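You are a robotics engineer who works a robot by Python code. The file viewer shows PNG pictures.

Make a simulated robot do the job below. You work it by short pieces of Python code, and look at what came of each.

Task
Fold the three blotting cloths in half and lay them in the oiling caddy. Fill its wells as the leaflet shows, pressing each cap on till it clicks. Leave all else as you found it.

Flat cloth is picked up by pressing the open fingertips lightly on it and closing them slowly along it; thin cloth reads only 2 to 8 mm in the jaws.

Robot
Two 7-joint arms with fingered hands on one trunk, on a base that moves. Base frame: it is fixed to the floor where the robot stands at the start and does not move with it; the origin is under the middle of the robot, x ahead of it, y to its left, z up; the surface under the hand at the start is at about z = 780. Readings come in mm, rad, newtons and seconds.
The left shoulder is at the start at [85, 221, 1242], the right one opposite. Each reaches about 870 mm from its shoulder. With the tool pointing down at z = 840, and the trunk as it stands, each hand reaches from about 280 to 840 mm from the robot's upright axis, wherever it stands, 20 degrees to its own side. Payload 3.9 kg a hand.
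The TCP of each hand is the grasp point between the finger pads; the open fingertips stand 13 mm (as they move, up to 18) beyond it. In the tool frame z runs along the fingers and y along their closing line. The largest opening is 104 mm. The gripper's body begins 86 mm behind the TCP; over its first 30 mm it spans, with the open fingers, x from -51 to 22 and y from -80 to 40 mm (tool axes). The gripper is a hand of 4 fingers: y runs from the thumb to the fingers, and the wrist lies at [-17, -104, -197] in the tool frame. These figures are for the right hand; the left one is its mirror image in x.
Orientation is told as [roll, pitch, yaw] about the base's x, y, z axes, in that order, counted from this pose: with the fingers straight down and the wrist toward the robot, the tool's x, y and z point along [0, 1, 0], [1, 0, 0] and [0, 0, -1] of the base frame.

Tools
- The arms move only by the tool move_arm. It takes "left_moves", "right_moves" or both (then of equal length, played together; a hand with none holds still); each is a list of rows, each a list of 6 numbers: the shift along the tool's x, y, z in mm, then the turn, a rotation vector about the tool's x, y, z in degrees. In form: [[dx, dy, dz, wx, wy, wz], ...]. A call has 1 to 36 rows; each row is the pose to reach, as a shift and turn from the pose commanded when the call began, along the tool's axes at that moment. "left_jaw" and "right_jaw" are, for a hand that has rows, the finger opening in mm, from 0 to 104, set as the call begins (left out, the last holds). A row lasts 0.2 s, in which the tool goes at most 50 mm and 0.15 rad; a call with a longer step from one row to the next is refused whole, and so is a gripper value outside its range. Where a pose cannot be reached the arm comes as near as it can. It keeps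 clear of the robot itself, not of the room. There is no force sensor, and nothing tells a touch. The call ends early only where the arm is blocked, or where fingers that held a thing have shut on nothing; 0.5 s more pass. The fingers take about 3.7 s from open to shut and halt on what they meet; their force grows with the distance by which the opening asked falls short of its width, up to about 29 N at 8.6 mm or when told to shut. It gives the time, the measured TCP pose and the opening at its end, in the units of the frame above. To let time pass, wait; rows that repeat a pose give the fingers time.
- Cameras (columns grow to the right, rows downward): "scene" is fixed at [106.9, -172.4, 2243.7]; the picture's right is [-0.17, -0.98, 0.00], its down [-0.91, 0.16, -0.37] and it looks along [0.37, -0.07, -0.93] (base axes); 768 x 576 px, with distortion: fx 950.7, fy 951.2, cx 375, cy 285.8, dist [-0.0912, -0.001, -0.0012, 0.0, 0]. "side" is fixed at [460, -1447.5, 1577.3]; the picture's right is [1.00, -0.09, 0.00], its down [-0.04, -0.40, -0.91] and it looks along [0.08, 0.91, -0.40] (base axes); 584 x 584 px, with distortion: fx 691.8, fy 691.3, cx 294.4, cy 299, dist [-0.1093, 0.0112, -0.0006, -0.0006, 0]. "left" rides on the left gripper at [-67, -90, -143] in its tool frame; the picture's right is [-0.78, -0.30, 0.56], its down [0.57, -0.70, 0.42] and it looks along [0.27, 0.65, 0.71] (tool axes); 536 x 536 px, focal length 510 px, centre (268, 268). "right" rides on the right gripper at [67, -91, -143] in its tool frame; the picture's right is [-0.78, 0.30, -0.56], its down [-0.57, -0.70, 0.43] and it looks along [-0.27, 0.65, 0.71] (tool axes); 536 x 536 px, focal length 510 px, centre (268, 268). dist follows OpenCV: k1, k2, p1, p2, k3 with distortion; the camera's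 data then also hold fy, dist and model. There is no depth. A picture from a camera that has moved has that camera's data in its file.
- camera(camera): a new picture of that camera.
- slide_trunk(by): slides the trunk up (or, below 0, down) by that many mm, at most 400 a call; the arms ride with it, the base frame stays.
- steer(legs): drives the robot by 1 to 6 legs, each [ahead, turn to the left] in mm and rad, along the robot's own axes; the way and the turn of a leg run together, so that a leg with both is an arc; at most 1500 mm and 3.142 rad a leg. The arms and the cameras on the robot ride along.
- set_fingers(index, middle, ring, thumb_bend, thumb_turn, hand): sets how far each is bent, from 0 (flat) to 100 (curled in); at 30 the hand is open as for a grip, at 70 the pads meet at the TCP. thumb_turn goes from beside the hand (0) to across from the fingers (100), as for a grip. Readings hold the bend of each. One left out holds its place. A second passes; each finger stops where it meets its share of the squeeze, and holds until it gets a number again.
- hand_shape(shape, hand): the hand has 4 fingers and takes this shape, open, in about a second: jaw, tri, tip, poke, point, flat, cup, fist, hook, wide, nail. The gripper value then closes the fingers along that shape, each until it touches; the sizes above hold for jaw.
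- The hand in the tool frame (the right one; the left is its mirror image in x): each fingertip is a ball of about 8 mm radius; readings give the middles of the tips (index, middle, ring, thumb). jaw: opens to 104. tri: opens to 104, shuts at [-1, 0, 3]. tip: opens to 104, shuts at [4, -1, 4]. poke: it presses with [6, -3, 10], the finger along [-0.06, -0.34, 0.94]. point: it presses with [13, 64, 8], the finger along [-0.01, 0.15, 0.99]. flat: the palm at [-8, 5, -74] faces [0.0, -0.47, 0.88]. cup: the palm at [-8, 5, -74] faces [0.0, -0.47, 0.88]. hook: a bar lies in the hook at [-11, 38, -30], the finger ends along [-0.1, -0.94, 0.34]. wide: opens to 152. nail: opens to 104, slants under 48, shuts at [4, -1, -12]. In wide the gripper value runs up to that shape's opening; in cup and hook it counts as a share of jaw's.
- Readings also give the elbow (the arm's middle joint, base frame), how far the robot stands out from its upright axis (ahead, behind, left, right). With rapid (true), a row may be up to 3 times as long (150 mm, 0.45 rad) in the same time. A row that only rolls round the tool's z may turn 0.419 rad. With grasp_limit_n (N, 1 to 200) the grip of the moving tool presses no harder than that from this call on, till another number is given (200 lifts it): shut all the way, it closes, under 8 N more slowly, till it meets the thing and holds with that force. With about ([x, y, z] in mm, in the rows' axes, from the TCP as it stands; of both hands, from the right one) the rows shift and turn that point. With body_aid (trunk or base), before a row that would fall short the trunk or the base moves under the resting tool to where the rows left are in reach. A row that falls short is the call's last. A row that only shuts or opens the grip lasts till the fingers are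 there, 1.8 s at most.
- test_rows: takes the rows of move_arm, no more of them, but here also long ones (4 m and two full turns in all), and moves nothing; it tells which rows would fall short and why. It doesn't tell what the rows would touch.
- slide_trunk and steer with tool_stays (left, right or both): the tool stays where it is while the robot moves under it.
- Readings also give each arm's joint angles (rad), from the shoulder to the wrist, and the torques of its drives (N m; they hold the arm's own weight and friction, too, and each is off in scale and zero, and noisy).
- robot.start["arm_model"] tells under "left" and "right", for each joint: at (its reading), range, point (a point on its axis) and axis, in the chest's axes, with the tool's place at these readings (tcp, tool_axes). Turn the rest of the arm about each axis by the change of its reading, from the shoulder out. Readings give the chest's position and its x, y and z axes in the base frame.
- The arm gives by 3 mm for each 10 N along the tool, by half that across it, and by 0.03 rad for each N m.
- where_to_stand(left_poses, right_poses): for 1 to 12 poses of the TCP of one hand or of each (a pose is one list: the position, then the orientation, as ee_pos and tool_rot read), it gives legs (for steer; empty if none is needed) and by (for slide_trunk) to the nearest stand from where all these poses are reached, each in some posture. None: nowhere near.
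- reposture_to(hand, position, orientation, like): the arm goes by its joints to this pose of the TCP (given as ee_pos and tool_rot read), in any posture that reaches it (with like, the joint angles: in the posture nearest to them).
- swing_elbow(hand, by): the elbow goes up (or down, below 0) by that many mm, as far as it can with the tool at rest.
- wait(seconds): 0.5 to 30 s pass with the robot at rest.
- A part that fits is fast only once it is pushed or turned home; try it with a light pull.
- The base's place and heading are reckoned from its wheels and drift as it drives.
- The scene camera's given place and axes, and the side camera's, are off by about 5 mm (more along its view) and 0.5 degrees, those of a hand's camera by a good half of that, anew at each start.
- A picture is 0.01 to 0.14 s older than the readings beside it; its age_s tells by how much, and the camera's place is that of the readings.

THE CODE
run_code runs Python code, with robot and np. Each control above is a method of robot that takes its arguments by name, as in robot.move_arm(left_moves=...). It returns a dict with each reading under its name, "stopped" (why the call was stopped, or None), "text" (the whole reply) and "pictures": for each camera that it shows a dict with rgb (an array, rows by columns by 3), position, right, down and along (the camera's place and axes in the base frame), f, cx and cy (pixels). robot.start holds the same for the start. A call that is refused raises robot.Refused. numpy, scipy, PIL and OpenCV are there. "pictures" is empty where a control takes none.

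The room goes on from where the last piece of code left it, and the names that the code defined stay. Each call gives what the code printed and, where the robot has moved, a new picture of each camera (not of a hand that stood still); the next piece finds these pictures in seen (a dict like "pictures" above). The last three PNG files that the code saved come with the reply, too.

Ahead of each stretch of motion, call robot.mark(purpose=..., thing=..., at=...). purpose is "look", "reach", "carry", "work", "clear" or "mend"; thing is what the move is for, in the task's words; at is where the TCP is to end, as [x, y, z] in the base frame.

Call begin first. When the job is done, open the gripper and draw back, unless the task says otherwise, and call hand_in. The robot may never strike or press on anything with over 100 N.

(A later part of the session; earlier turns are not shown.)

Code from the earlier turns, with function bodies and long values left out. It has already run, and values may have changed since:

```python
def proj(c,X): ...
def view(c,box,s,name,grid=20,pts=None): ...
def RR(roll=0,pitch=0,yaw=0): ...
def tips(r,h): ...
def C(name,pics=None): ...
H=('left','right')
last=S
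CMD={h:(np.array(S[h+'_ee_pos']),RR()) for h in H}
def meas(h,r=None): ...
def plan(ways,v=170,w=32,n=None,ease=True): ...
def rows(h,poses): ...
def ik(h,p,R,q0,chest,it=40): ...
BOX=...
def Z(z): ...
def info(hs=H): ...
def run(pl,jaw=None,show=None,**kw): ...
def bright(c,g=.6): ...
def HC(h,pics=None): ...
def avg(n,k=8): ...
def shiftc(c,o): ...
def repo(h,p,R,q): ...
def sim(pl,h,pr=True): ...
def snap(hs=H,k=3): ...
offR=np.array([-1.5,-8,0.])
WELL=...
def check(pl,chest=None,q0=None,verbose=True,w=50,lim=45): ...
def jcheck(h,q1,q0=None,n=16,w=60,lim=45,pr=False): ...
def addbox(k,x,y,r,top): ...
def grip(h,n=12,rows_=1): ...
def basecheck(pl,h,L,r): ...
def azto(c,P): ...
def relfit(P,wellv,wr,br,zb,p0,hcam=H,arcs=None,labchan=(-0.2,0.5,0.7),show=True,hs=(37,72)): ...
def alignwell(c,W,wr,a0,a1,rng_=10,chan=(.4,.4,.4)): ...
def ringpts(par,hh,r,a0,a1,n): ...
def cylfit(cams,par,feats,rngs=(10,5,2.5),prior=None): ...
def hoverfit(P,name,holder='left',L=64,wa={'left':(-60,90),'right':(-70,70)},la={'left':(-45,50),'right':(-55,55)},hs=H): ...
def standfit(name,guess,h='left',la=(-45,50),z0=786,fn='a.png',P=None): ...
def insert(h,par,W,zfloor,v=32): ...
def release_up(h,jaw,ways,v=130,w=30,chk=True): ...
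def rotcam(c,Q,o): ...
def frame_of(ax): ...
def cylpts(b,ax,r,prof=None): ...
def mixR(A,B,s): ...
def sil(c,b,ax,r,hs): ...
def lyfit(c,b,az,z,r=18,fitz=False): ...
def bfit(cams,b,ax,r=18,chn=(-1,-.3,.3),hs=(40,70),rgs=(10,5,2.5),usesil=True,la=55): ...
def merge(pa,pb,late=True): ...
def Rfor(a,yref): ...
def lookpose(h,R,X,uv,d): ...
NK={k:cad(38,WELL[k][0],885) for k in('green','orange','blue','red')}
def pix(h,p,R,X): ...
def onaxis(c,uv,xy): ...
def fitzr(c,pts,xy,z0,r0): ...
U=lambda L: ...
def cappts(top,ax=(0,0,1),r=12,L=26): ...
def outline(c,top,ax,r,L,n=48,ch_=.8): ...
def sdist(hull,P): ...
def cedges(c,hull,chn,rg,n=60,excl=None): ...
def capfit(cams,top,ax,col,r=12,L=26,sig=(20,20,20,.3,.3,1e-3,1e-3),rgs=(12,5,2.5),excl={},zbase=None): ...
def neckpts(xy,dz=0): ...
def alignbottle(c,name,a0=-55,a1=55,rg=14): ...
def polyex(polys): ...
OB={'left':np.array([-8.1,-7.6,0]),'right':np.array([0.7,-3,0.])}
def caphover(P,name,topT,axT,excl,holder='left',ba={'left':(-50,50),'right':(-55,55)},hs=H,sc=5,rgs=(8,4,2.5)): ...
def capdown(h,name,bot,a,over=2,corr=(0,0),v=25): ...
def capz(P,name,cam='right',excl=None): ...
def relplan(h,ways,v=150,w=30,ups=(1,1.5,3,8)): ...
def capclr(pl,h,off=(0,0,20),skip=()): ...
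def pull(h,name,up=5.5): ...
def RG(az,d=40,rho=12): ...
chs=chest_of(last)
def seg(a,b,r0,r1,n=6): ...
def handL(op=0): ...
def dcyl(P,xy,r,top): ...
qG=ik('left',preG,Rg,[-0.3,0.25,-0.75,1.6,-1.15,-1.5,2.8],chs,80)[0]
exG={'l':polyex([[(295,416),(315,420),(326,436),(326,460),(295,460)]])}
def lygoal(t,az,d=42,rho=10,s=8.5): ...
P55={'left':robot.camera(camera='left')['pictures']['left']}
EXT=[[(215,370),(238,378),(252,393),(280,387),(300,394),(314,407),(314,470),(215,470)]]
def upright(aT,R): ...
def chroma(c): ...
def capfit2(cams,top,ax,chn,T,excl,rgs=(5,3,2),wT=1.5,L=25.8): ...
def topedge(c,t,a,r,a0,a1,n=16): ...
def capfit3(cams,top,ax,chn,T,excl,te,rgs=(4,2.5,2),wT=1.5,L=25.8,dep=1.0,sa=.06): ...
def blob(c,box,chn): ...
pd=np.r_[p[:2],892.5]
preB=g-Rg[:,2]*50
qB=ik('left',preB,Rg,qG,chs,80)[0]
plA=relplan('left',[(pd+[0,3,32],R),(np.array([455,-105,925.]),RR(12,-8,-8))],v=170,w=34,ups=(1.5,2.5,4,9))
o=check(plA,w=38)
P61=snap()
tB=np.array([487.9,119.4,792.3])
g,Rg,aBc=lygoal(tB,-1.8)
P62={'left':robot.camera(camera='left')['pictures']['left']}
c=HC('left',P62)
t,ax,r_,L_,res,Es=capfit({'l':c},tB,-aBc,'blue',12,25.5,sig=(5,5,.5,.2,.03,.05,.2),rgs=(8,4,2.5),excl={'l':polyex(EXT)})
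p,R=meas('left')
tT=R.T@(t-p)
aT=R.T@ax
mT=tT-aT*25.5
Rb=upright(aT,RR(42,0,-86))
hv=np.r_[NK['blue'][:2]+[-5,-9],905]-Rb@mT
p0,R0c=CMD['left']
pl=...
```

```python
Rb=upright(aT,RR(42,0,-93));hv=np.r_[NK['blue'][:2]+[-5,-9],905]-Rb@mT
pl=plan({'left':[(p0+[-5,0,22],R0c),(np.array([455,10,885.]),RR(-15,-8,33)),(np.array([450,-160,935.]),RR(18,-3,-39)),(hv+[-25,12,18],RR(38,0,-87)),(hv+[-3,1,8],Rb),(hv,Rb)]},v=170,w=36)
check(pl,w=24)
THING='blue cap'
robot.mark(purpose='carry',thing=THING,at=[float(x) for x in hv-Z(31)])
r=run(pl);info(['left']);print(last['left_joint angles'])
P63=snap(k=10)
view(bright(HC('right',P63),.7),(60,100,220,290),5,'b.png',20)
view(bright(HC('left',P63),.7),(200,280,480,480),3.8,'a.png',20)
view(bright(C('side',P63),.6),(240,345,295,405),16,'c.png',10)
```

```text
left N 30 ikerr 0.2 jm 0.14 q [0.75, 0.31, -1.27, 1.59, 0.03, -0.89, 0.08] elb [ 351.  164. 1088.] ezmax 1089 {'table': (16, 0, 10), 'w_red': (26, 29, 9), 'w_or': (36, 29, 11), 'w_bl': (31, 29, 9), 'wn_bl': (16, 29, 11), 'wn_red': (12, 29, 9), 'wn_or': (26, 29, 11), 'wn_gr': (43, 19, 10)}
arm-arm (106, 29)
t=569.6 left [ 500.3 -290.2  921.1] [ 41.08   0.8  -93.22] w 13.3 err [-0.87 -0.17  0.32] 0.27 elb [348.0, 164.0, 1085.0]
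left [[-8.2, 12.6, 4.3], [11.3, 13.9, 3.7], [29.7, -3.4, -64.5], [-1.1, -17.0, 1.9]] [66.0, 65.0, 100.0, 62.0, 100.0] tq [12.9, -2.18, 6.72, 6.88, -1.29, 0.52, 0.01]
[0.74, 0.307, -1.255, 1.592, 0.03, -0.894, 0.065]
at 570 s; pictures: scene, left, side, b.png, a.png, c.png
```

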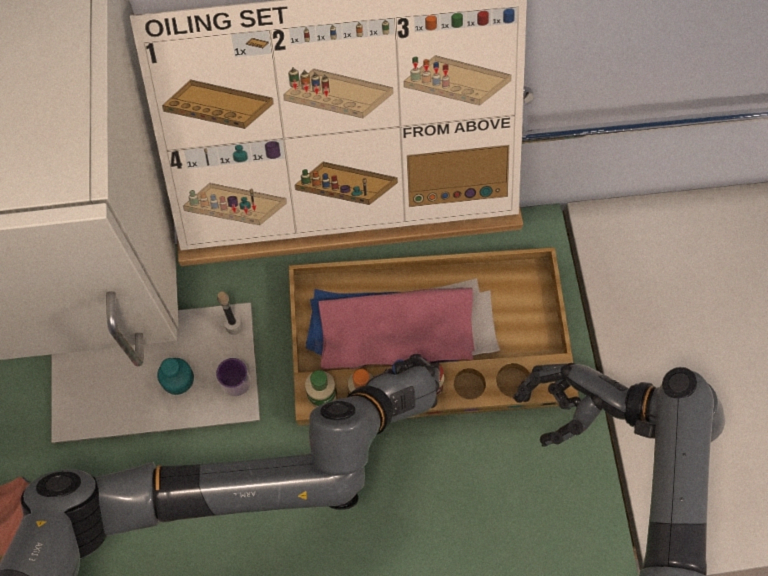

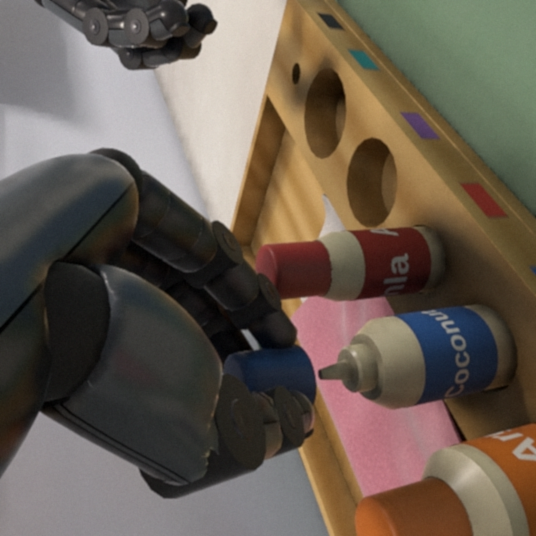

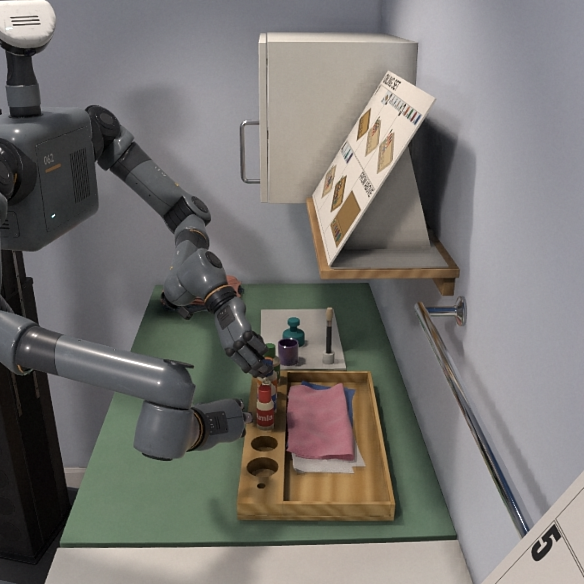

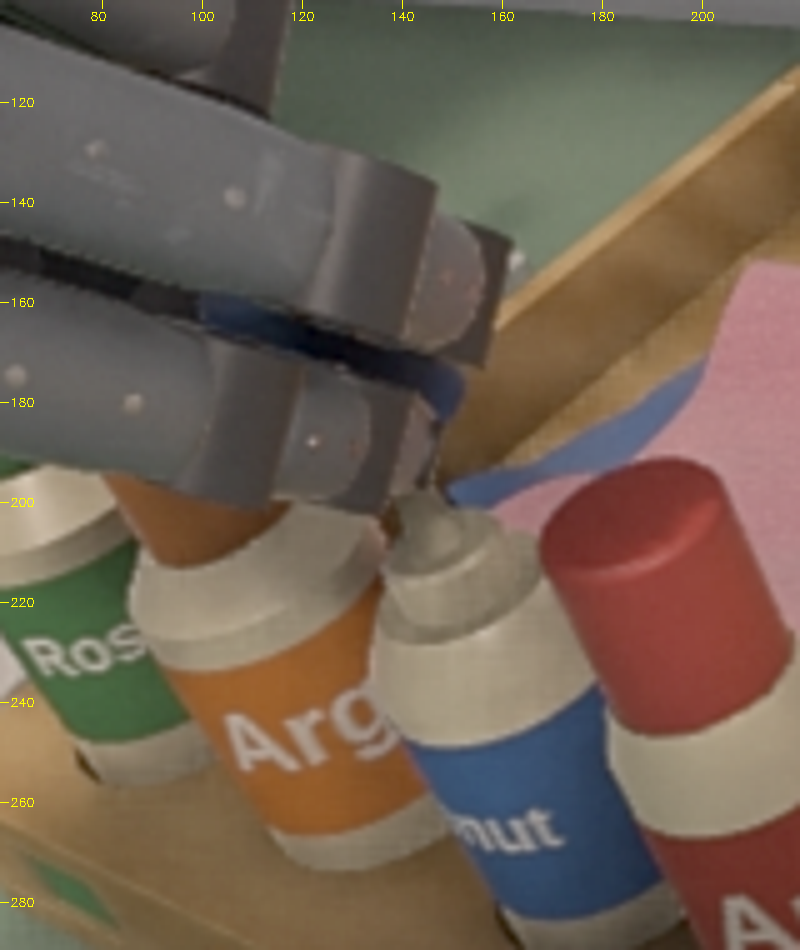

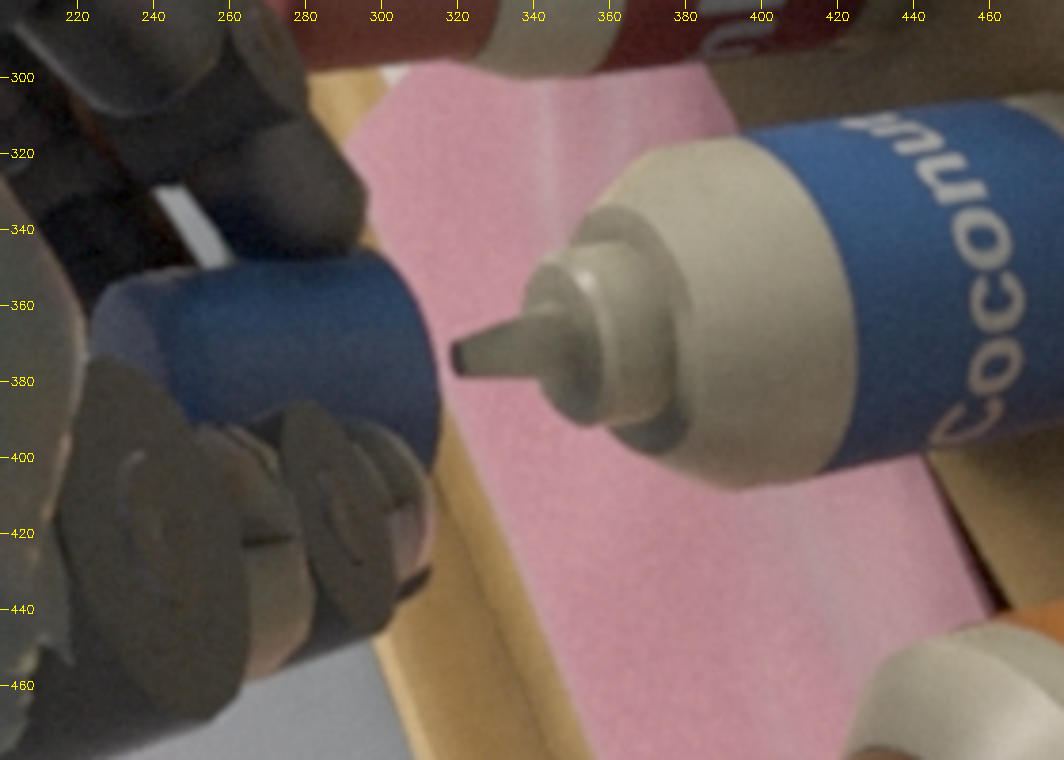

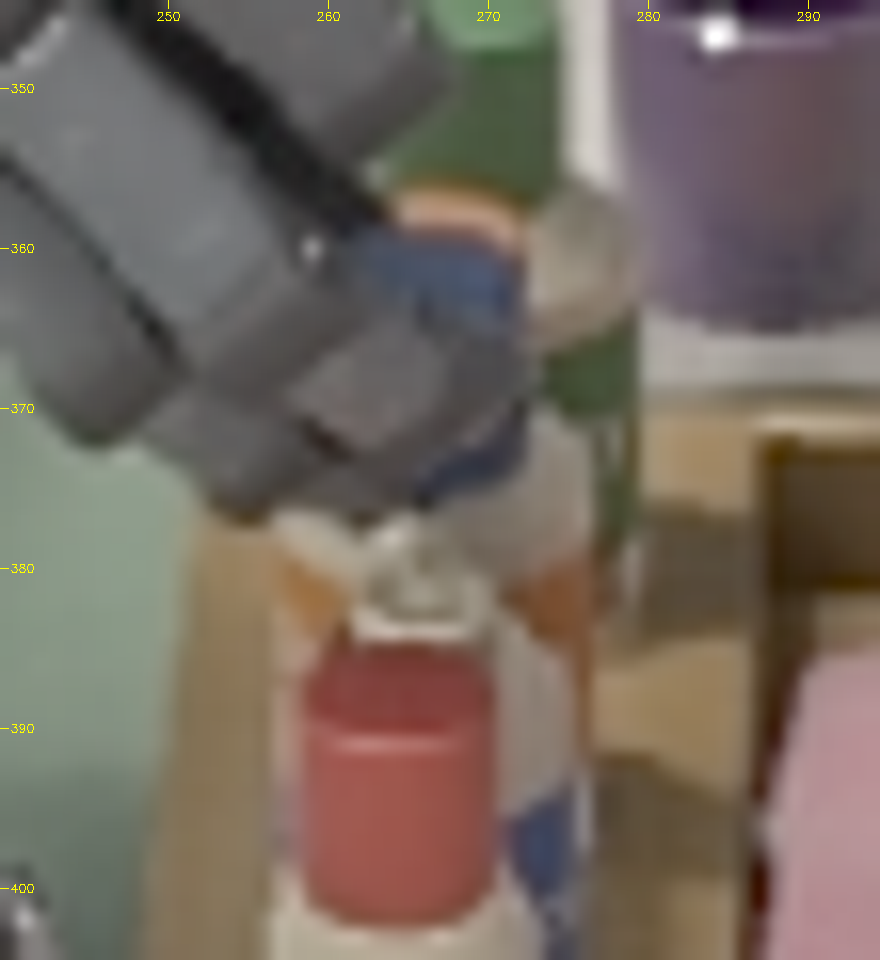

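```python
OB['left']=np.array([-5.,-9,0]);OB['right']=np.array([2.8,-1,0])
cams={}
for h in H:
    cams[h],d,e,E=alignbottle(shiftc(HC(h,P63),OB[h]),'blue',*{'left':(-50,50),'right':(-50,45)}[h]);OB[h]=OB[h]+d;print(h,OB[h].round(1),e)
b,ax,res,E=bfit({'l':HC('left',P63)},np.r_[NK['blue'][:2],786.5]+OB['left'],(0,0,1),r=18,rgs=(6,3,2))
print('bottle by size',(b+ax*88.5-np.r_[NK['blue'][:2],875]).round(1),np.degrees(ax[:2]).round(1),res)
p,R=meas('left');t0=p+R@tT-OB['left'];a0_=R@aT
print('by grasp',(t0-a0_*25.5-np.r_[NK['blue'][:2],875]).round(1),np.degrees(a0_[:2]).round(1))
EXT2=[[(215,370),(238,376),(252,389),(280,383),(300,390),(315,403),(315,470),(215,470)]]
exl=polyex(EXT2);exr=lambda u,v:not(149<u<156 and 173<v<183.5)
for hs in(('left',),H):
    t,a,r_,L_,res,Es=capfit({h:cams[h] for h in hs},t0,a0_,'blue',12,25.7,sig=(2,2,2,.03,.03,.05,.2),rgs=(4,3,2.5),excl={'left':exl,'right':exr})
    bot=t-a*L_;print(hs,'mouth-neck',(bot-np.r_[NK['blue'][:2],875]).round(1),'tilt',np.degrees(a[:2]).round(1),res)
view(bright(cams['left'],.6),(200,300,400,440),5,'a.png',20,np.vstack([Es['left'][:,:2],proj(cams['left'],np.vstack([cappts(t,a,12,L_),neckpts(NK['blue'][:2],-1.3)]))]))
view(bright(cams['right'],.6),(100,150,200,240),10,'b.png',20,np.vstack([Es['right'][:,:2],proj(cams['right'],np.vstack([cappts(t,a,12,L_),neckpts(NK['blue'][:2],-1.3)]))]))
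cd=C('side',P63);view(bright(cd,.6),(245,350,290,400),20,'c.png',10,proj(cd,np.vstack([cappts(t,a,12,L_),neckpts(NK['blue'][:2],-1.3)[:24],cappts(np.r_[NK['red'][:2],899.4])])))
```

```text
left [-4.5 -9.5  0. ] 0.13083041467161038
right [ 2.4 -1.1  0. ] 0.028831716689371234
bottle by size [-7.5 -7.5  2.8] [0.6 0.3] [0.25 0.27 0.02 0.13]
by grasp [-1.4  0.3 30.3] [ 0.2 -0. ]
('left',) mouth-neck [-4.1  3.8 29.4] tilt [-0.1 -0. ] {'left': 0.28}
('left', 'right') mouth-neck [ 1.2 -0.3 26.6] tilt [-2.4  2.1] {'left': 0.24, 'right': 0.29}
at 570 s; pictures: a.png, b.png, c.png
```

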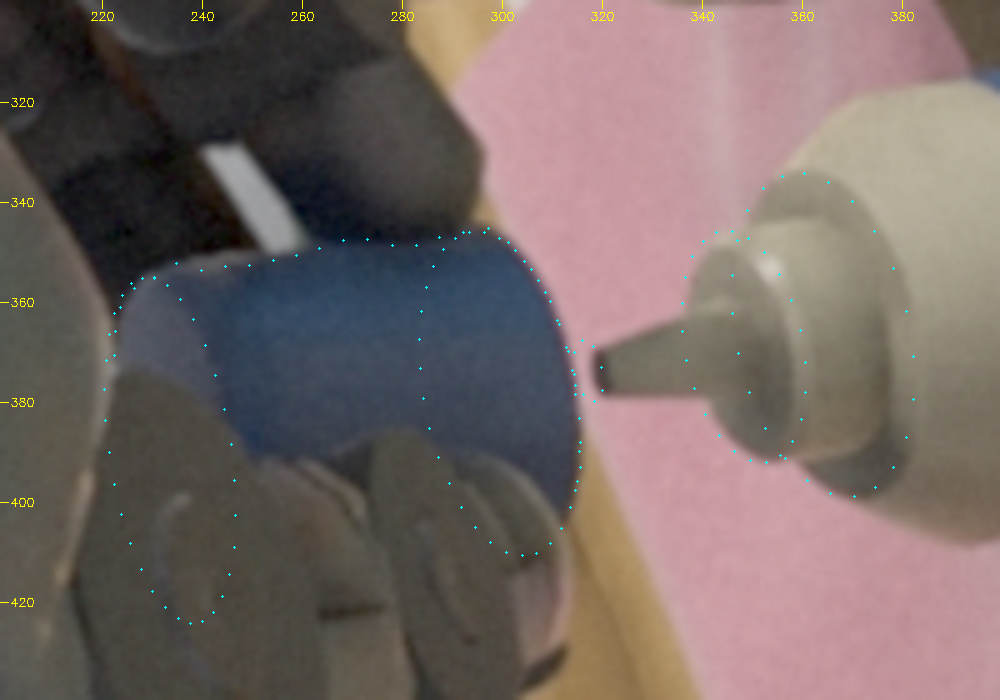

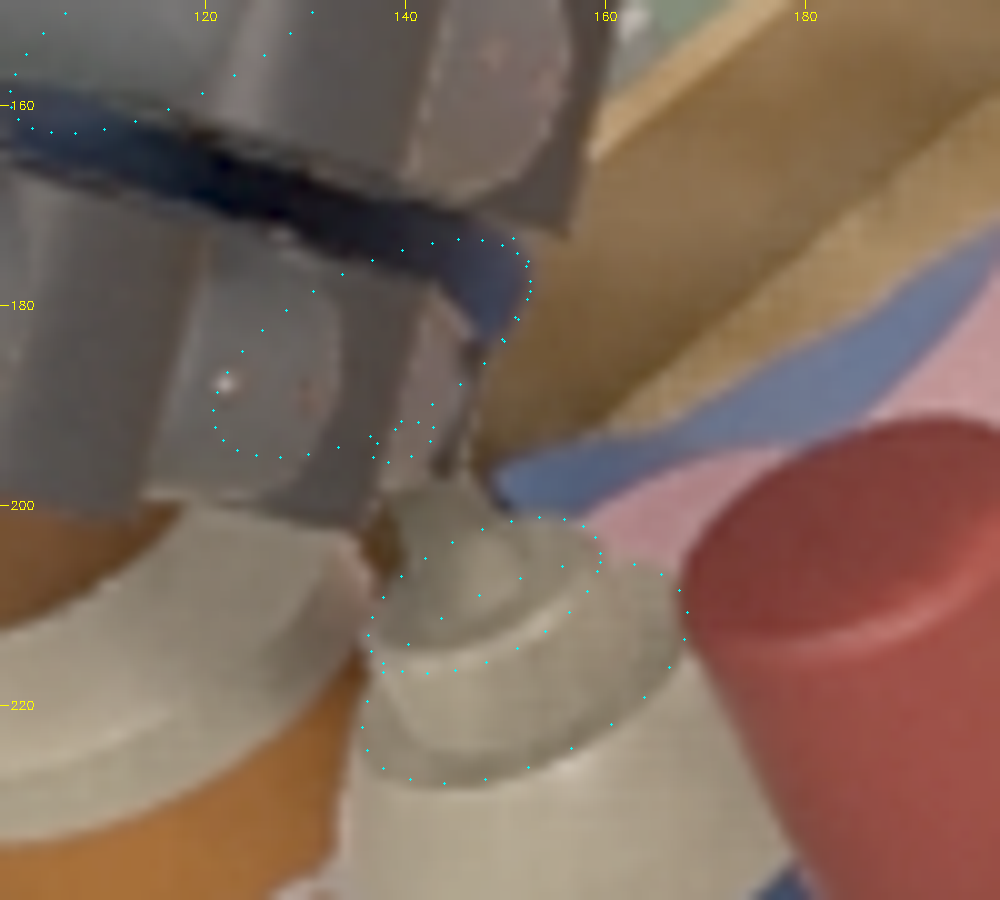

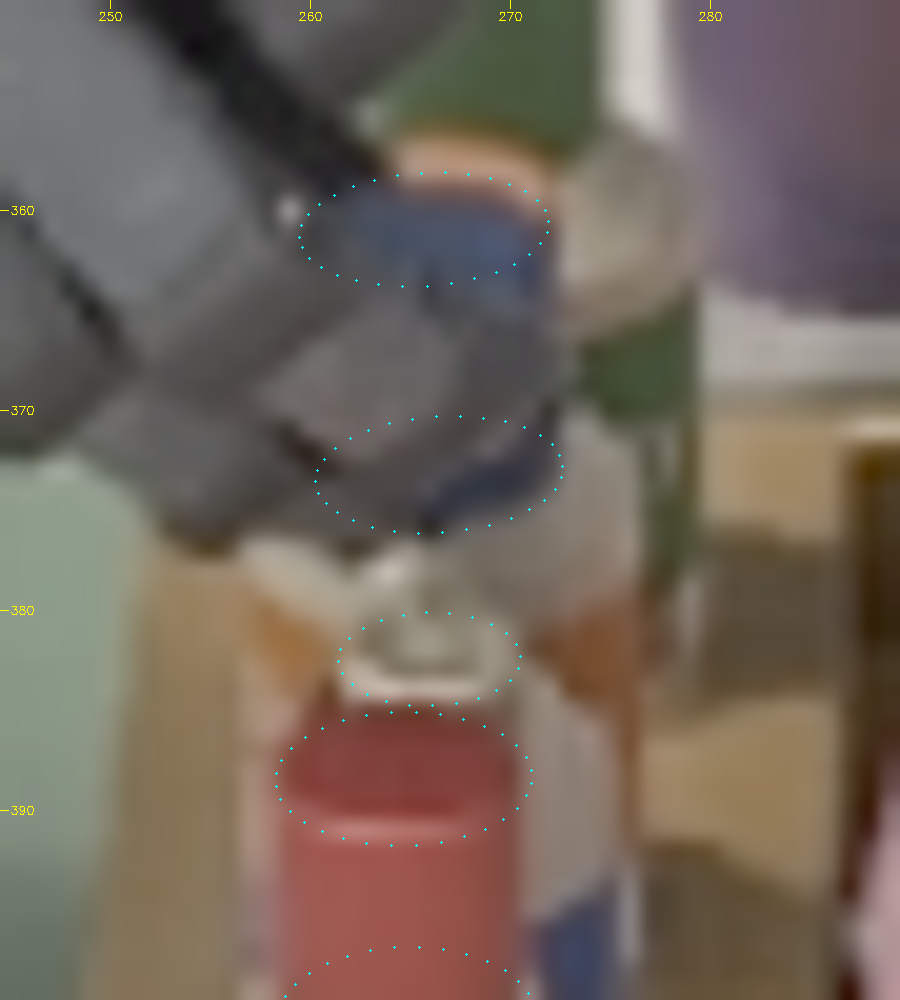

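```python
bot=np.r_[NK['blue'][:2],875]+[1.2,-.2,27.0];a=np.r_[np.radians([-.3,.3]),1];a/=np.linalg.norm(a)
gS=capdown('left','blue',bot,a,-1.0,(0,0))
P64=snap()
view(bright(HC('right',P64),.7),(90,140,230,280),6,'b.png',20)
view(bright(HC('left',P64),.6),(200,260,400,450),5,'a.png',20)
```

```text
t=571.6 left [ 500.2 -290.1  894.8] [ 41.08   0.8  -93.11] w 13.0 err [ 0.13 -0.17 -0.03] 0.33 elb [338.9, 162.0, 1076.8]
left [[-8.2, 12.6, 4.3], [11.3, 13.9, 3.7], [29.7, -3.4, -64.5], [-1.2, -18.4, 2.7]] [66.0, 65.0, 100.0, 62.0, 100.0] tq [12.88, -3.92, 5.63, 6.14, -1.19, 0.53, 0.01]
nominal seat z 893.8
at 572 s; pictures: scene, left, side, b.png, a.png
```

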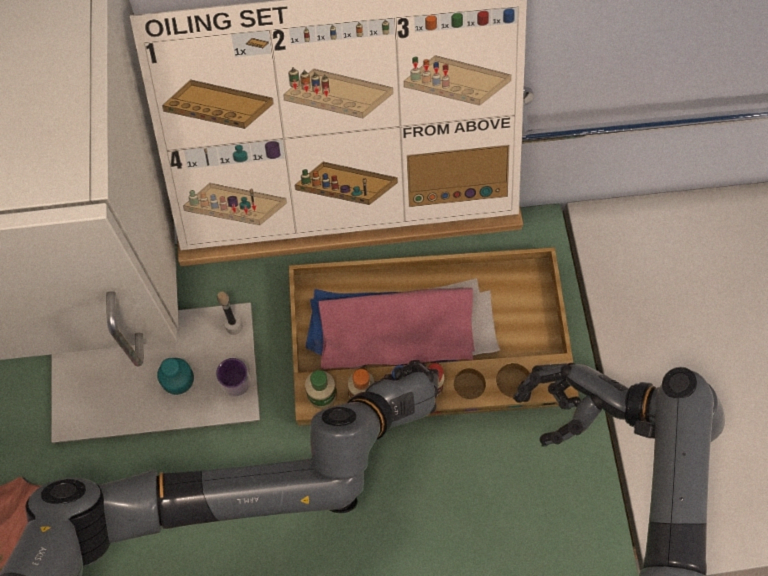

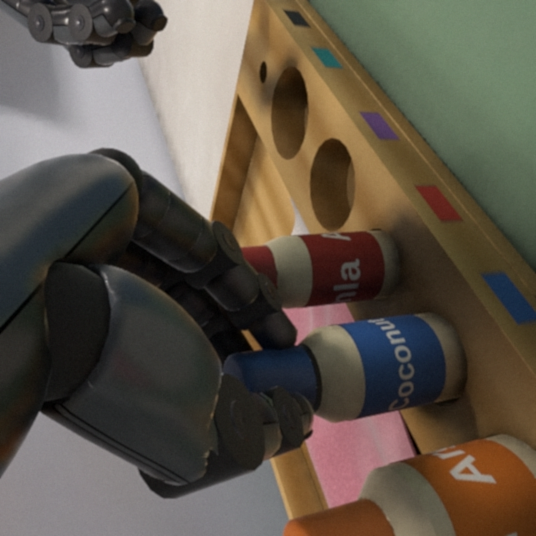

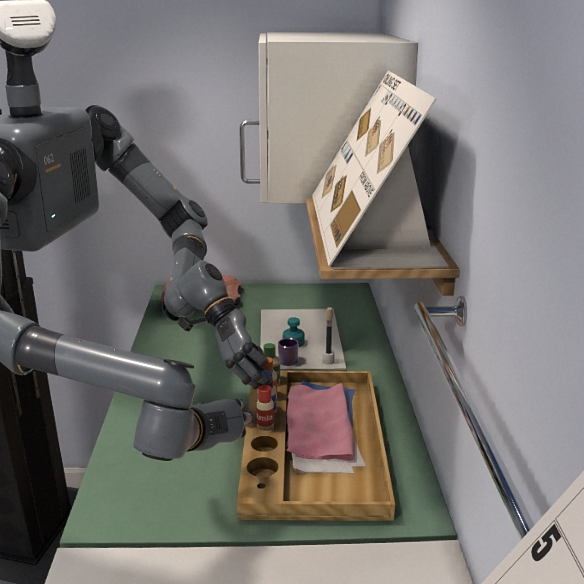

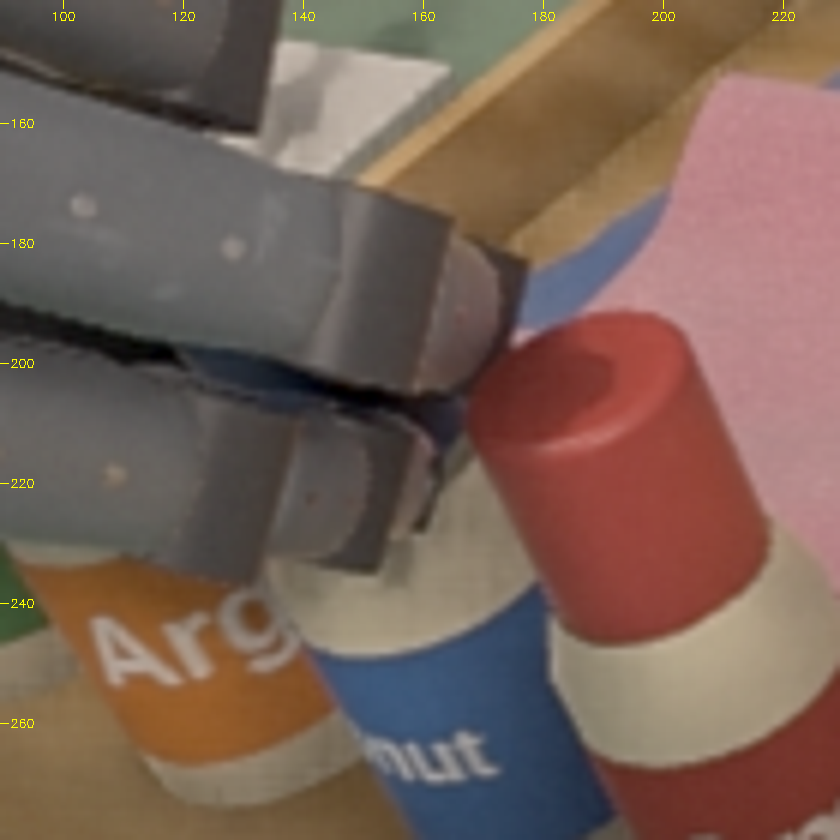

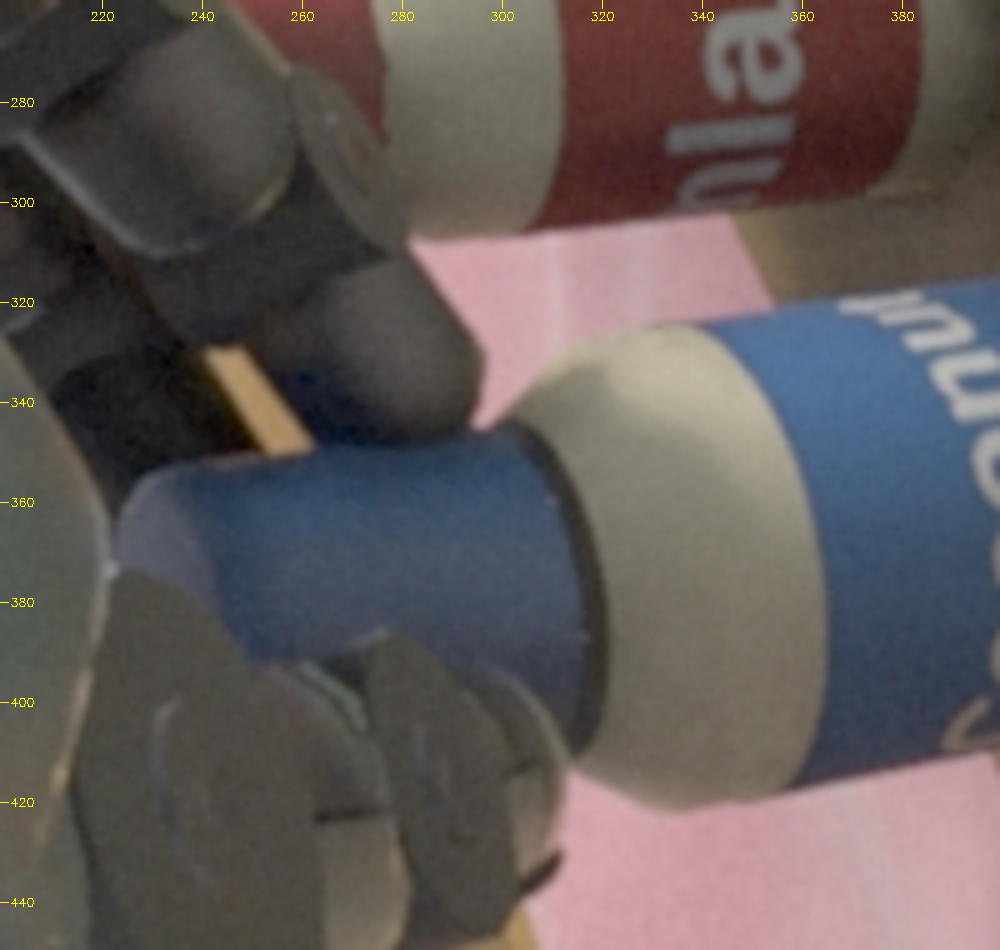

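```python
p,R=CMD['left']
robot.mark(purpose='work',thing='blue cap',at=[float(p[0]),float(p[1]),890.5])
r=run({'left':[(p-Z(d),R) for d in(2.2,4.4,6.6,8.8)]});info(['left'])
P65=snap()
view(bright(HC('left',P65),.6),(200,260,400,450),5,'a.png',20)
```

```text
t=572.6 left [ 499.5 -290.6  891.6] [ 41.2    0.97 -93.22] w 12.7 err [-0.57 -0.67  5.57] 0.36 elb [338.1, 160.1, 1075.7]
left [[-8.3, 12.1, 3.8], [11.3, 13.9, 3.7], [29.7, -3.4, -64.5], [0.1, -18.0, 2.0]] [67.0, 65.0, 100.0, 62.0, 100.0] tq [8.25, -1.75, 2.31, 4.35, 0.34, 0.24, 0.21]
at 573 s; pictures: scene, left, side, a.png
```

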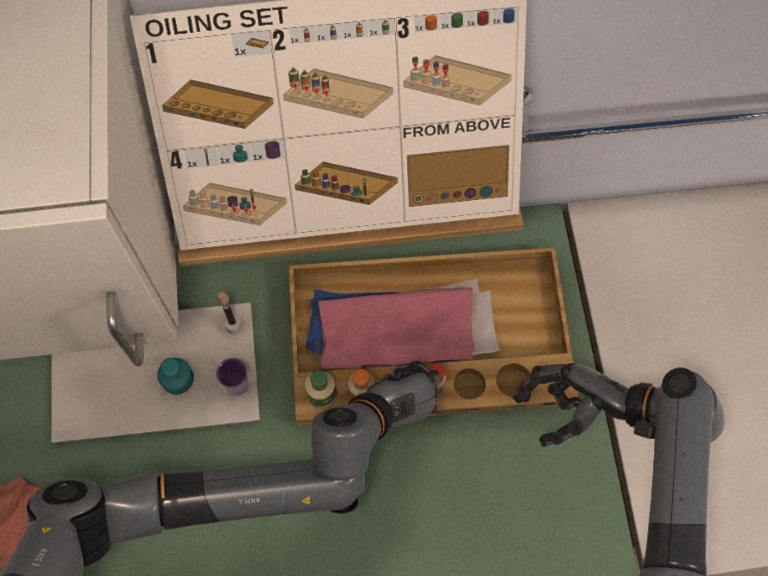

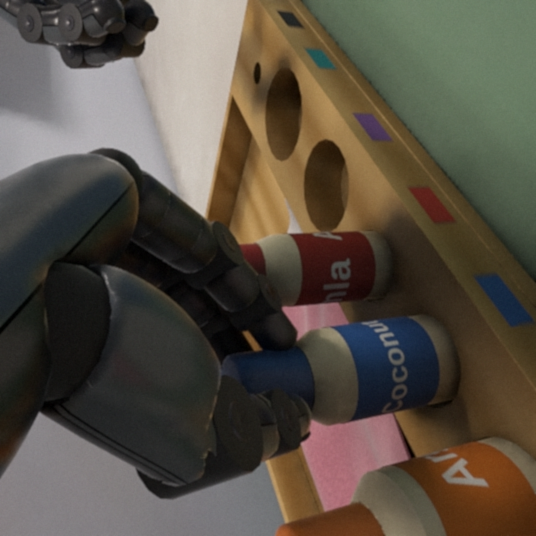

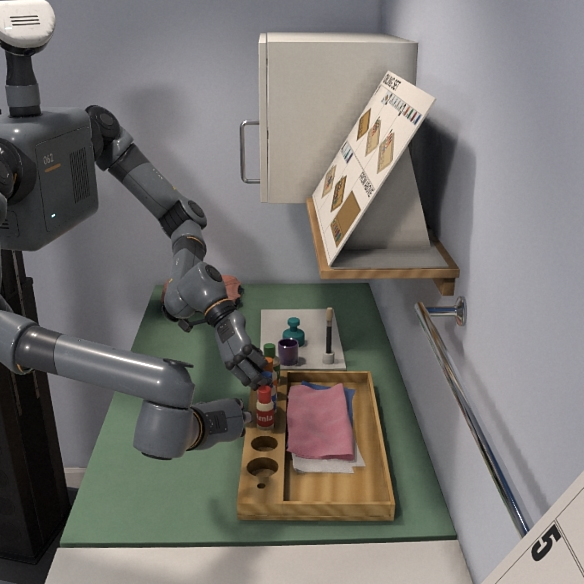

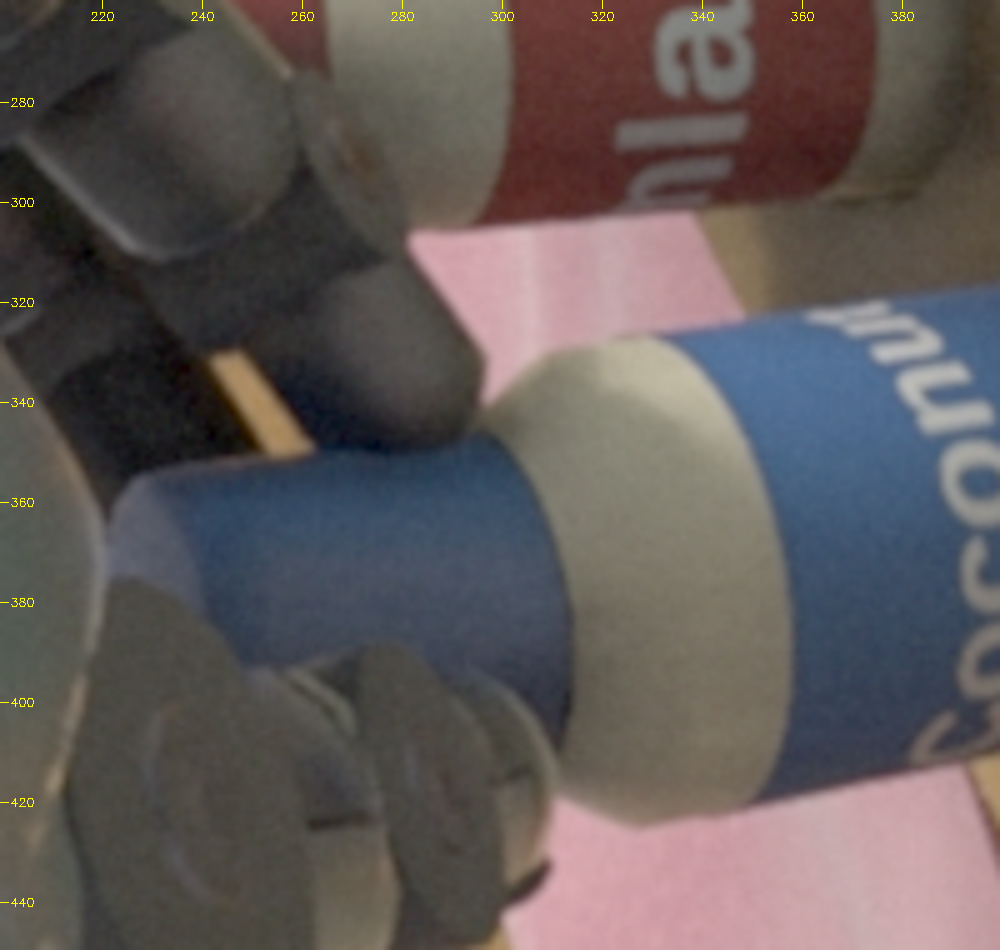

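```python
P66,zs=pull('left','blue',up=6.5)
view(bright(HC('left',P66),.6),(200,260,500,450),3.4,'a.png',20)
view(bright(HC('right',P66),.7),(90,140,250,320),5,'b.png',20)
```

```text
[ 500.4 -289.7  898.5] [ 500.07 -289.93  898.1 ]
(873.31, array([5.03, 7.88, 0.  ])) (876.66, array([0.32, 2.91, 0.  ]))
at 574 s; pictures: scene, left, side, a.png, b.png
```

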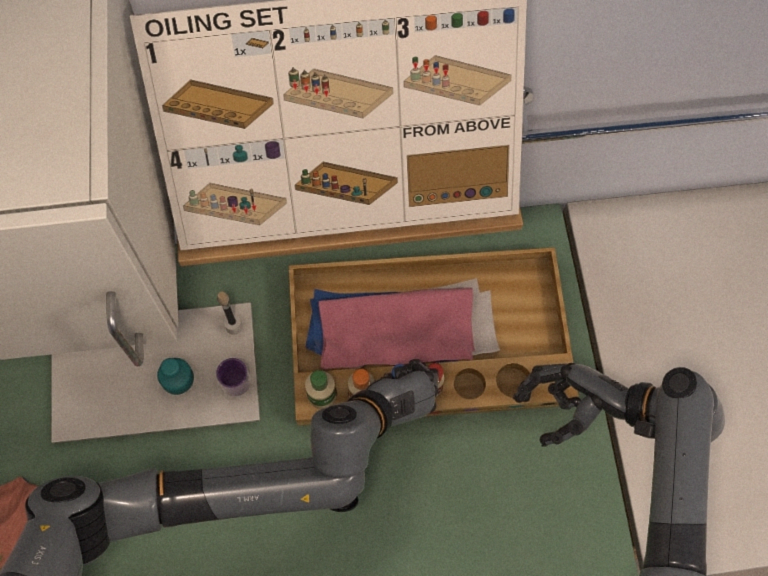

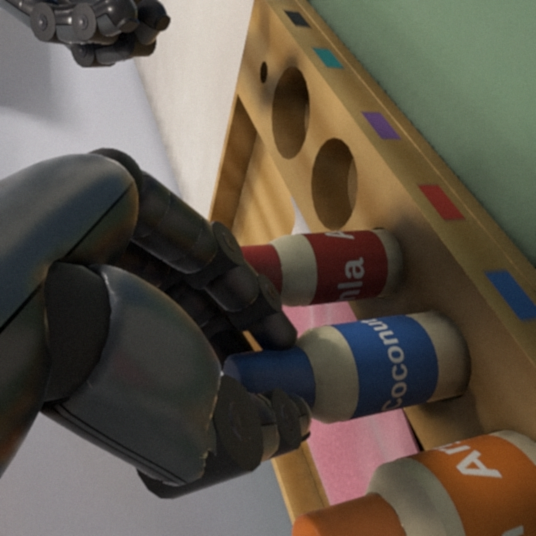

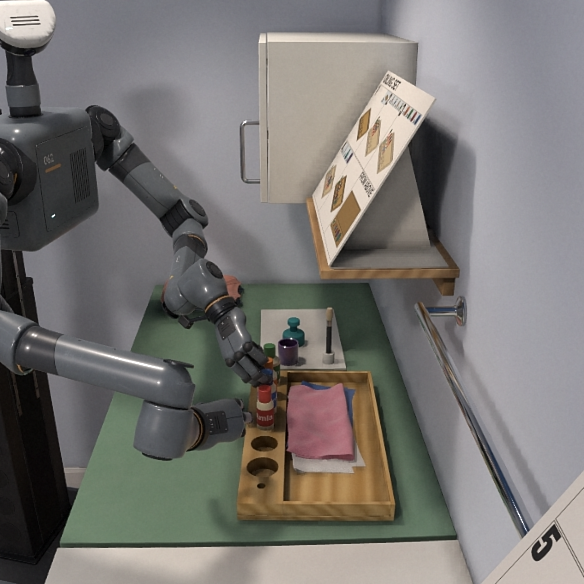

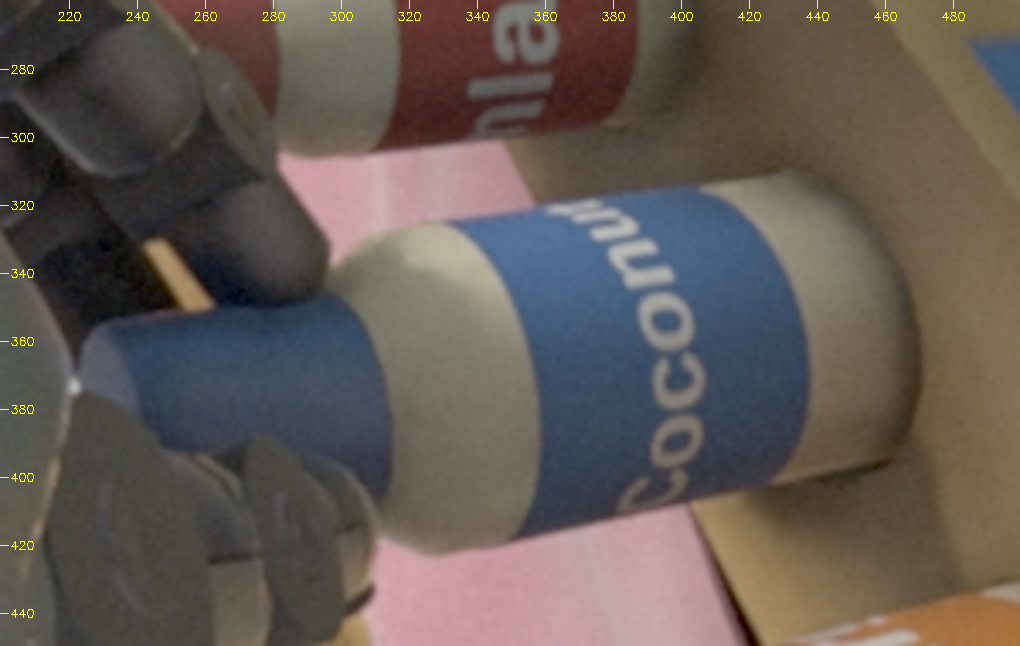

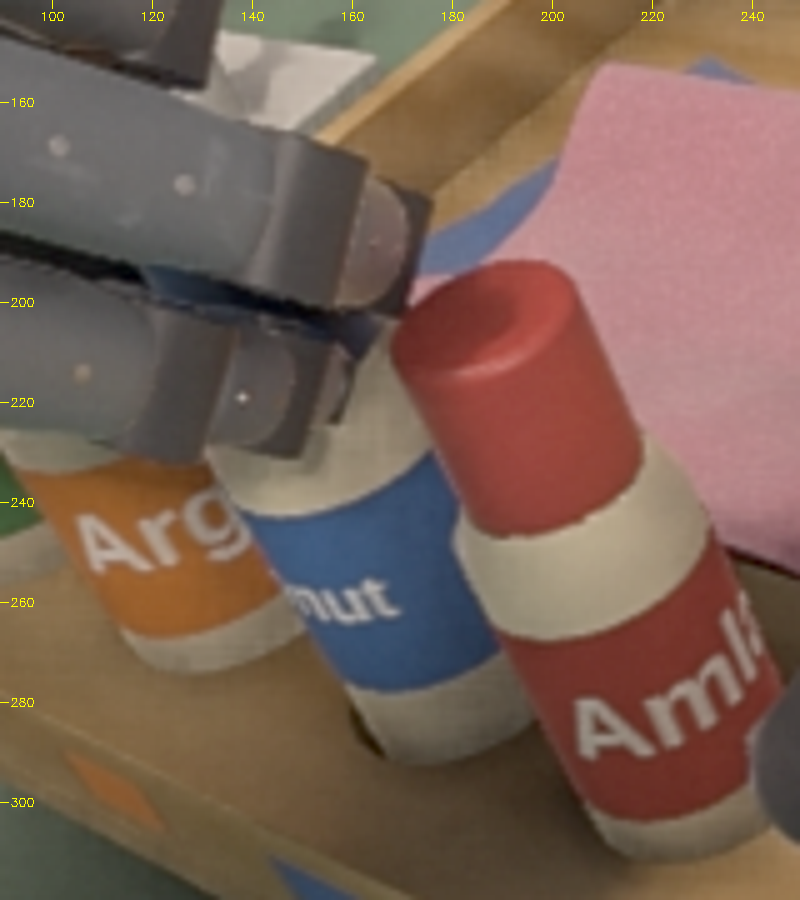

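```python
Sc=avg('scene',10)
view(bright(Sc,.9),(165,110,525,250),3.2,'a.png',0)
view(bright(HC('left',P55),.7),(400,170,536,380),4,'b.png',20)
BOX.pop('wn_bl');addbox('wn_bl',*NK['blue'][:2],11,901)
p,R=CMD['left'];pd=np.r_[p[:2],892.5]
CMD['left']=(pd,R)
pP=np.array([390,170,910.]);RP=RR(-15,-20,20)
plL=relplan('left',[(pd+[-3,0,36],R),(np.array([440,-200,945.]),RR(20,-3,-60)),(np.array([400,0,930.]),RR(0,-12,-15)),(pP,RP)],v=190,w=36,ups=(1.5,2.5,4,9))
check(plL,w=28);CMD['left']=(p,R)
cup=np.array([577,-17,835.]);preU=cup+offR+Z(50)
for yw in(20,35,50):
    Ru=RR(0,0,yw)
    plR=plan({'right':[(np.array([450,-330,965.]),RR(25,0,20)),(np.array([520,-130,945.]),RR(5,0,yw-5)),(preU,Ru),(preU-Z(54),Ru)]},v=170,w=32)
    print(yw);check(plR,w=66)
```

```text
left N 22 ikerr 0.2 jm 0.11 q [-0.88, 0.78, -0.47, 2.34, -1.0, -0.9, 1.93] elb [ -13.  413. 1150.] ezmax 1150 {'lwall': (23, 20, 25), 'w_red': (5, 0, 9), 'w_or': (15, 0, 11), 'w_bl': (7, 0, 9), 'wn_red': (7, 0, 10), 'wn_or': (19, 0, 11), 'wn_bl': (-2, 0, 11)}
arm-arm (103, 3)
20
right N 19 ikerr 0.2 jm 0.48 q [0.76, 0.16, -1.21, 1.26, 0.35, -0.87, 0.73] elb [ 212. -290. 1083.] ezmax 1156 {'table': (39, 18, 9), 'brush': (20, 15, 14), 'teal': (27, 18, 13), 'cup': (4, 18, 9), 'tealb': (23, 18, 9), 'wn_or': (43, 8, 10), 'wn_gr': (38, 10, 10)}
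arm-arm (-65, 17)
35
right N 19 ikerr 0.2 jm 0.52 q [0.79, 0.19, -1.18, 1.26, 0.6, -0.79, 0.35] elb [ 219. -298. 1091.] ezmax 1156 {'table': (39, 18, 9), 'brush': (31, 17, 5), 'teal': (15, 18, 13), 'cup': (3, 18, 11), 'tealb': (15, 18, 9), 'wn_or': (43, 8, 10), 'wn_gr': (38, 10, 10)}
arm-arm (-65, 18)
50
right N 19 ikerr 0.2 jm 0.56 q [0.85, 0.19, -1.15, 1.21, 0.91, -0.77, -0.09] elb [ 230. -298. 1104.] ezmax 1156 {'table': (39, 18, 9), 'brush': (31, 17, 5), 'teal': (7, 18, 13), 'cup': (3, 18, 11), 'tealb': (10, 18, 9), 'wn_or': (44, 8, 10), 'wn_gr': (35, 12, 11)}
arm-arm (-69, 18)
at 574 s; pictures: a.png, b.png
```

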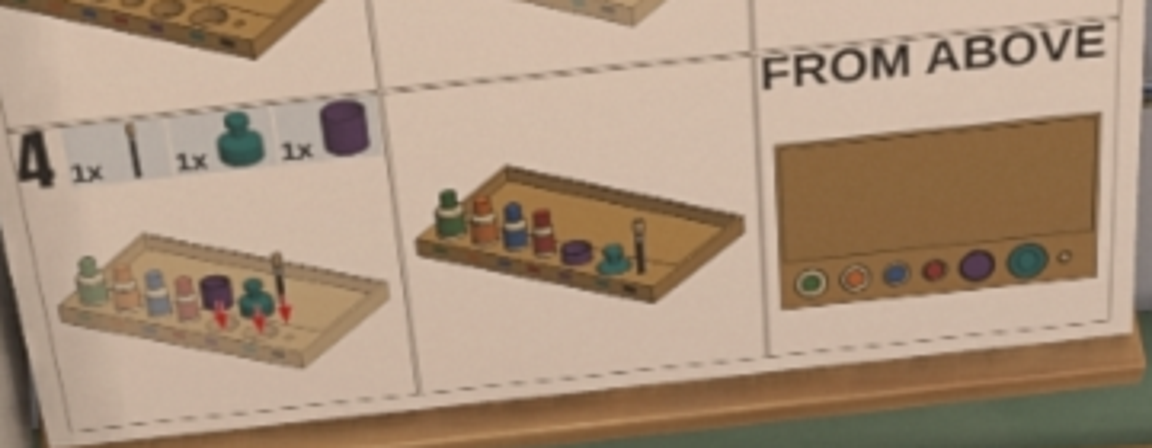

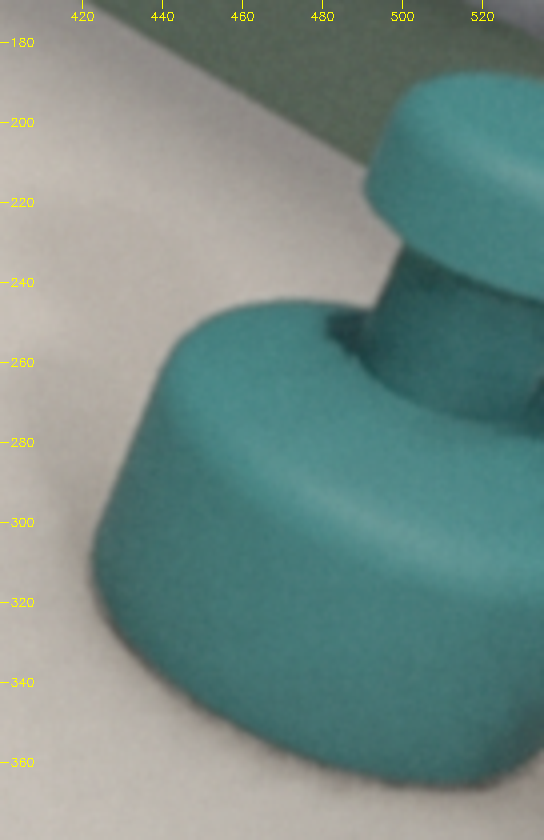

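```python
CMD['left']=(pd,R)
pP=np.array([430,170,915.]);RP=RR(-30,-15,45)
plL=relplan('left',[(pd+[-3,0,36],R),(np.array([440,-200,945.]),RR(20,-3,-60)),(np.array([410,0,930.]),RR(-8,-10,0)),(pP,RP)],v=190,w=38,ups=(1.5,2.5,4,9))
Ru=RR(0,0,25)
plR=plan({'right':[(np.array([450,-330,965.]),RR(25,0,20)),(np.array([520,-130,945.]),RR(5,0,24)),(preU,Ru)]},v=170,w=32)
k=12
pl=merge(plL,{'right':[CMD['right']]*k+plR['right']},late=False)
check(pl,w=50);CMD['left']=(p,R)
```

```text
left N 29 ikerr 0.2 jm 0.16 q [-0.76, 0.54, -0.47, 2.27, -0.96, -1.03, 2.1] elb [ -17.  360. 1093.] ezmax 1093 {'w_red': (-3, 0, 9), 'w_or': (7, 0, 11), 'w_bl': (15, 0, 9), 'wn_red': (-3, 0, 10), 'wn_or': (8, 0, 11), 'wn_bl': (8, 0, 11)}
right N 29 ikerr 0.2 jm 0.5 q [0.8, 0.23, -1.14, 1.42, 0.46, -0.97, 0.6] elb [ 219. -308. 1095.] ezmax 1157 {'brush': (28, 28, 14), 'teal': (41, 28, 9), 'cup': (37, 28, 9), 'wn_or': (43, 20, 10), 'wn_gr': (36, 22, 10)}
arm-arm (93, 3)
at 574 s; pictures: none, as the robot has not moved
```

```python
robot.mark(purpose='work',thing='blue cap',at=[float(x) for x in pd])
r=run({'left':[(pd+Z(2.5),R),(pd,R)]},show=[]);print(meas('left')[0])
robot.mark(purpose='reach',thing='purple cup',at=[float(x) for x in preU-Z(54)])
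r=run(pl,jaw={'left':30,'right':68})
P67=snap();info(['right'])
c=HC('right',P67)
view(bright(c,.7),(60,240,340,536),3.4,'a.png',20,proj(c,cappts(cup+offR,(0,0,1),24,49)))
```

```text
[ 499.5 -289.5  892.4]
t=580.5 left [430.1 170.5 915.1] [-29.91 -14.9   45.09] w 30.4 err [0.1 0.5 0.1] 0.18 elb [-13.0, 364.7, 1093.9]
t=580.5 right [575.9 -24.9 885.1] [ 0.   -0.11 24.81] w 68.8 err [0.4 0.1 0.1] 0.22 elb [217.9, -307.0, 1093.1]
right [[10.6, 41.7, 4.4], [-10.9, 42.4, 3.0], [-30.1, -6.6, -53.8], [0.2, -43.0, 3.3]] [44.0, 44.0, 95.0, 44.0, 99.0] tq [20.82, -0.78, 7.23, 6.97, -0.91, 0.47, 0.15]
at 581 s; pictures: scene, right, left, side, a.png
```

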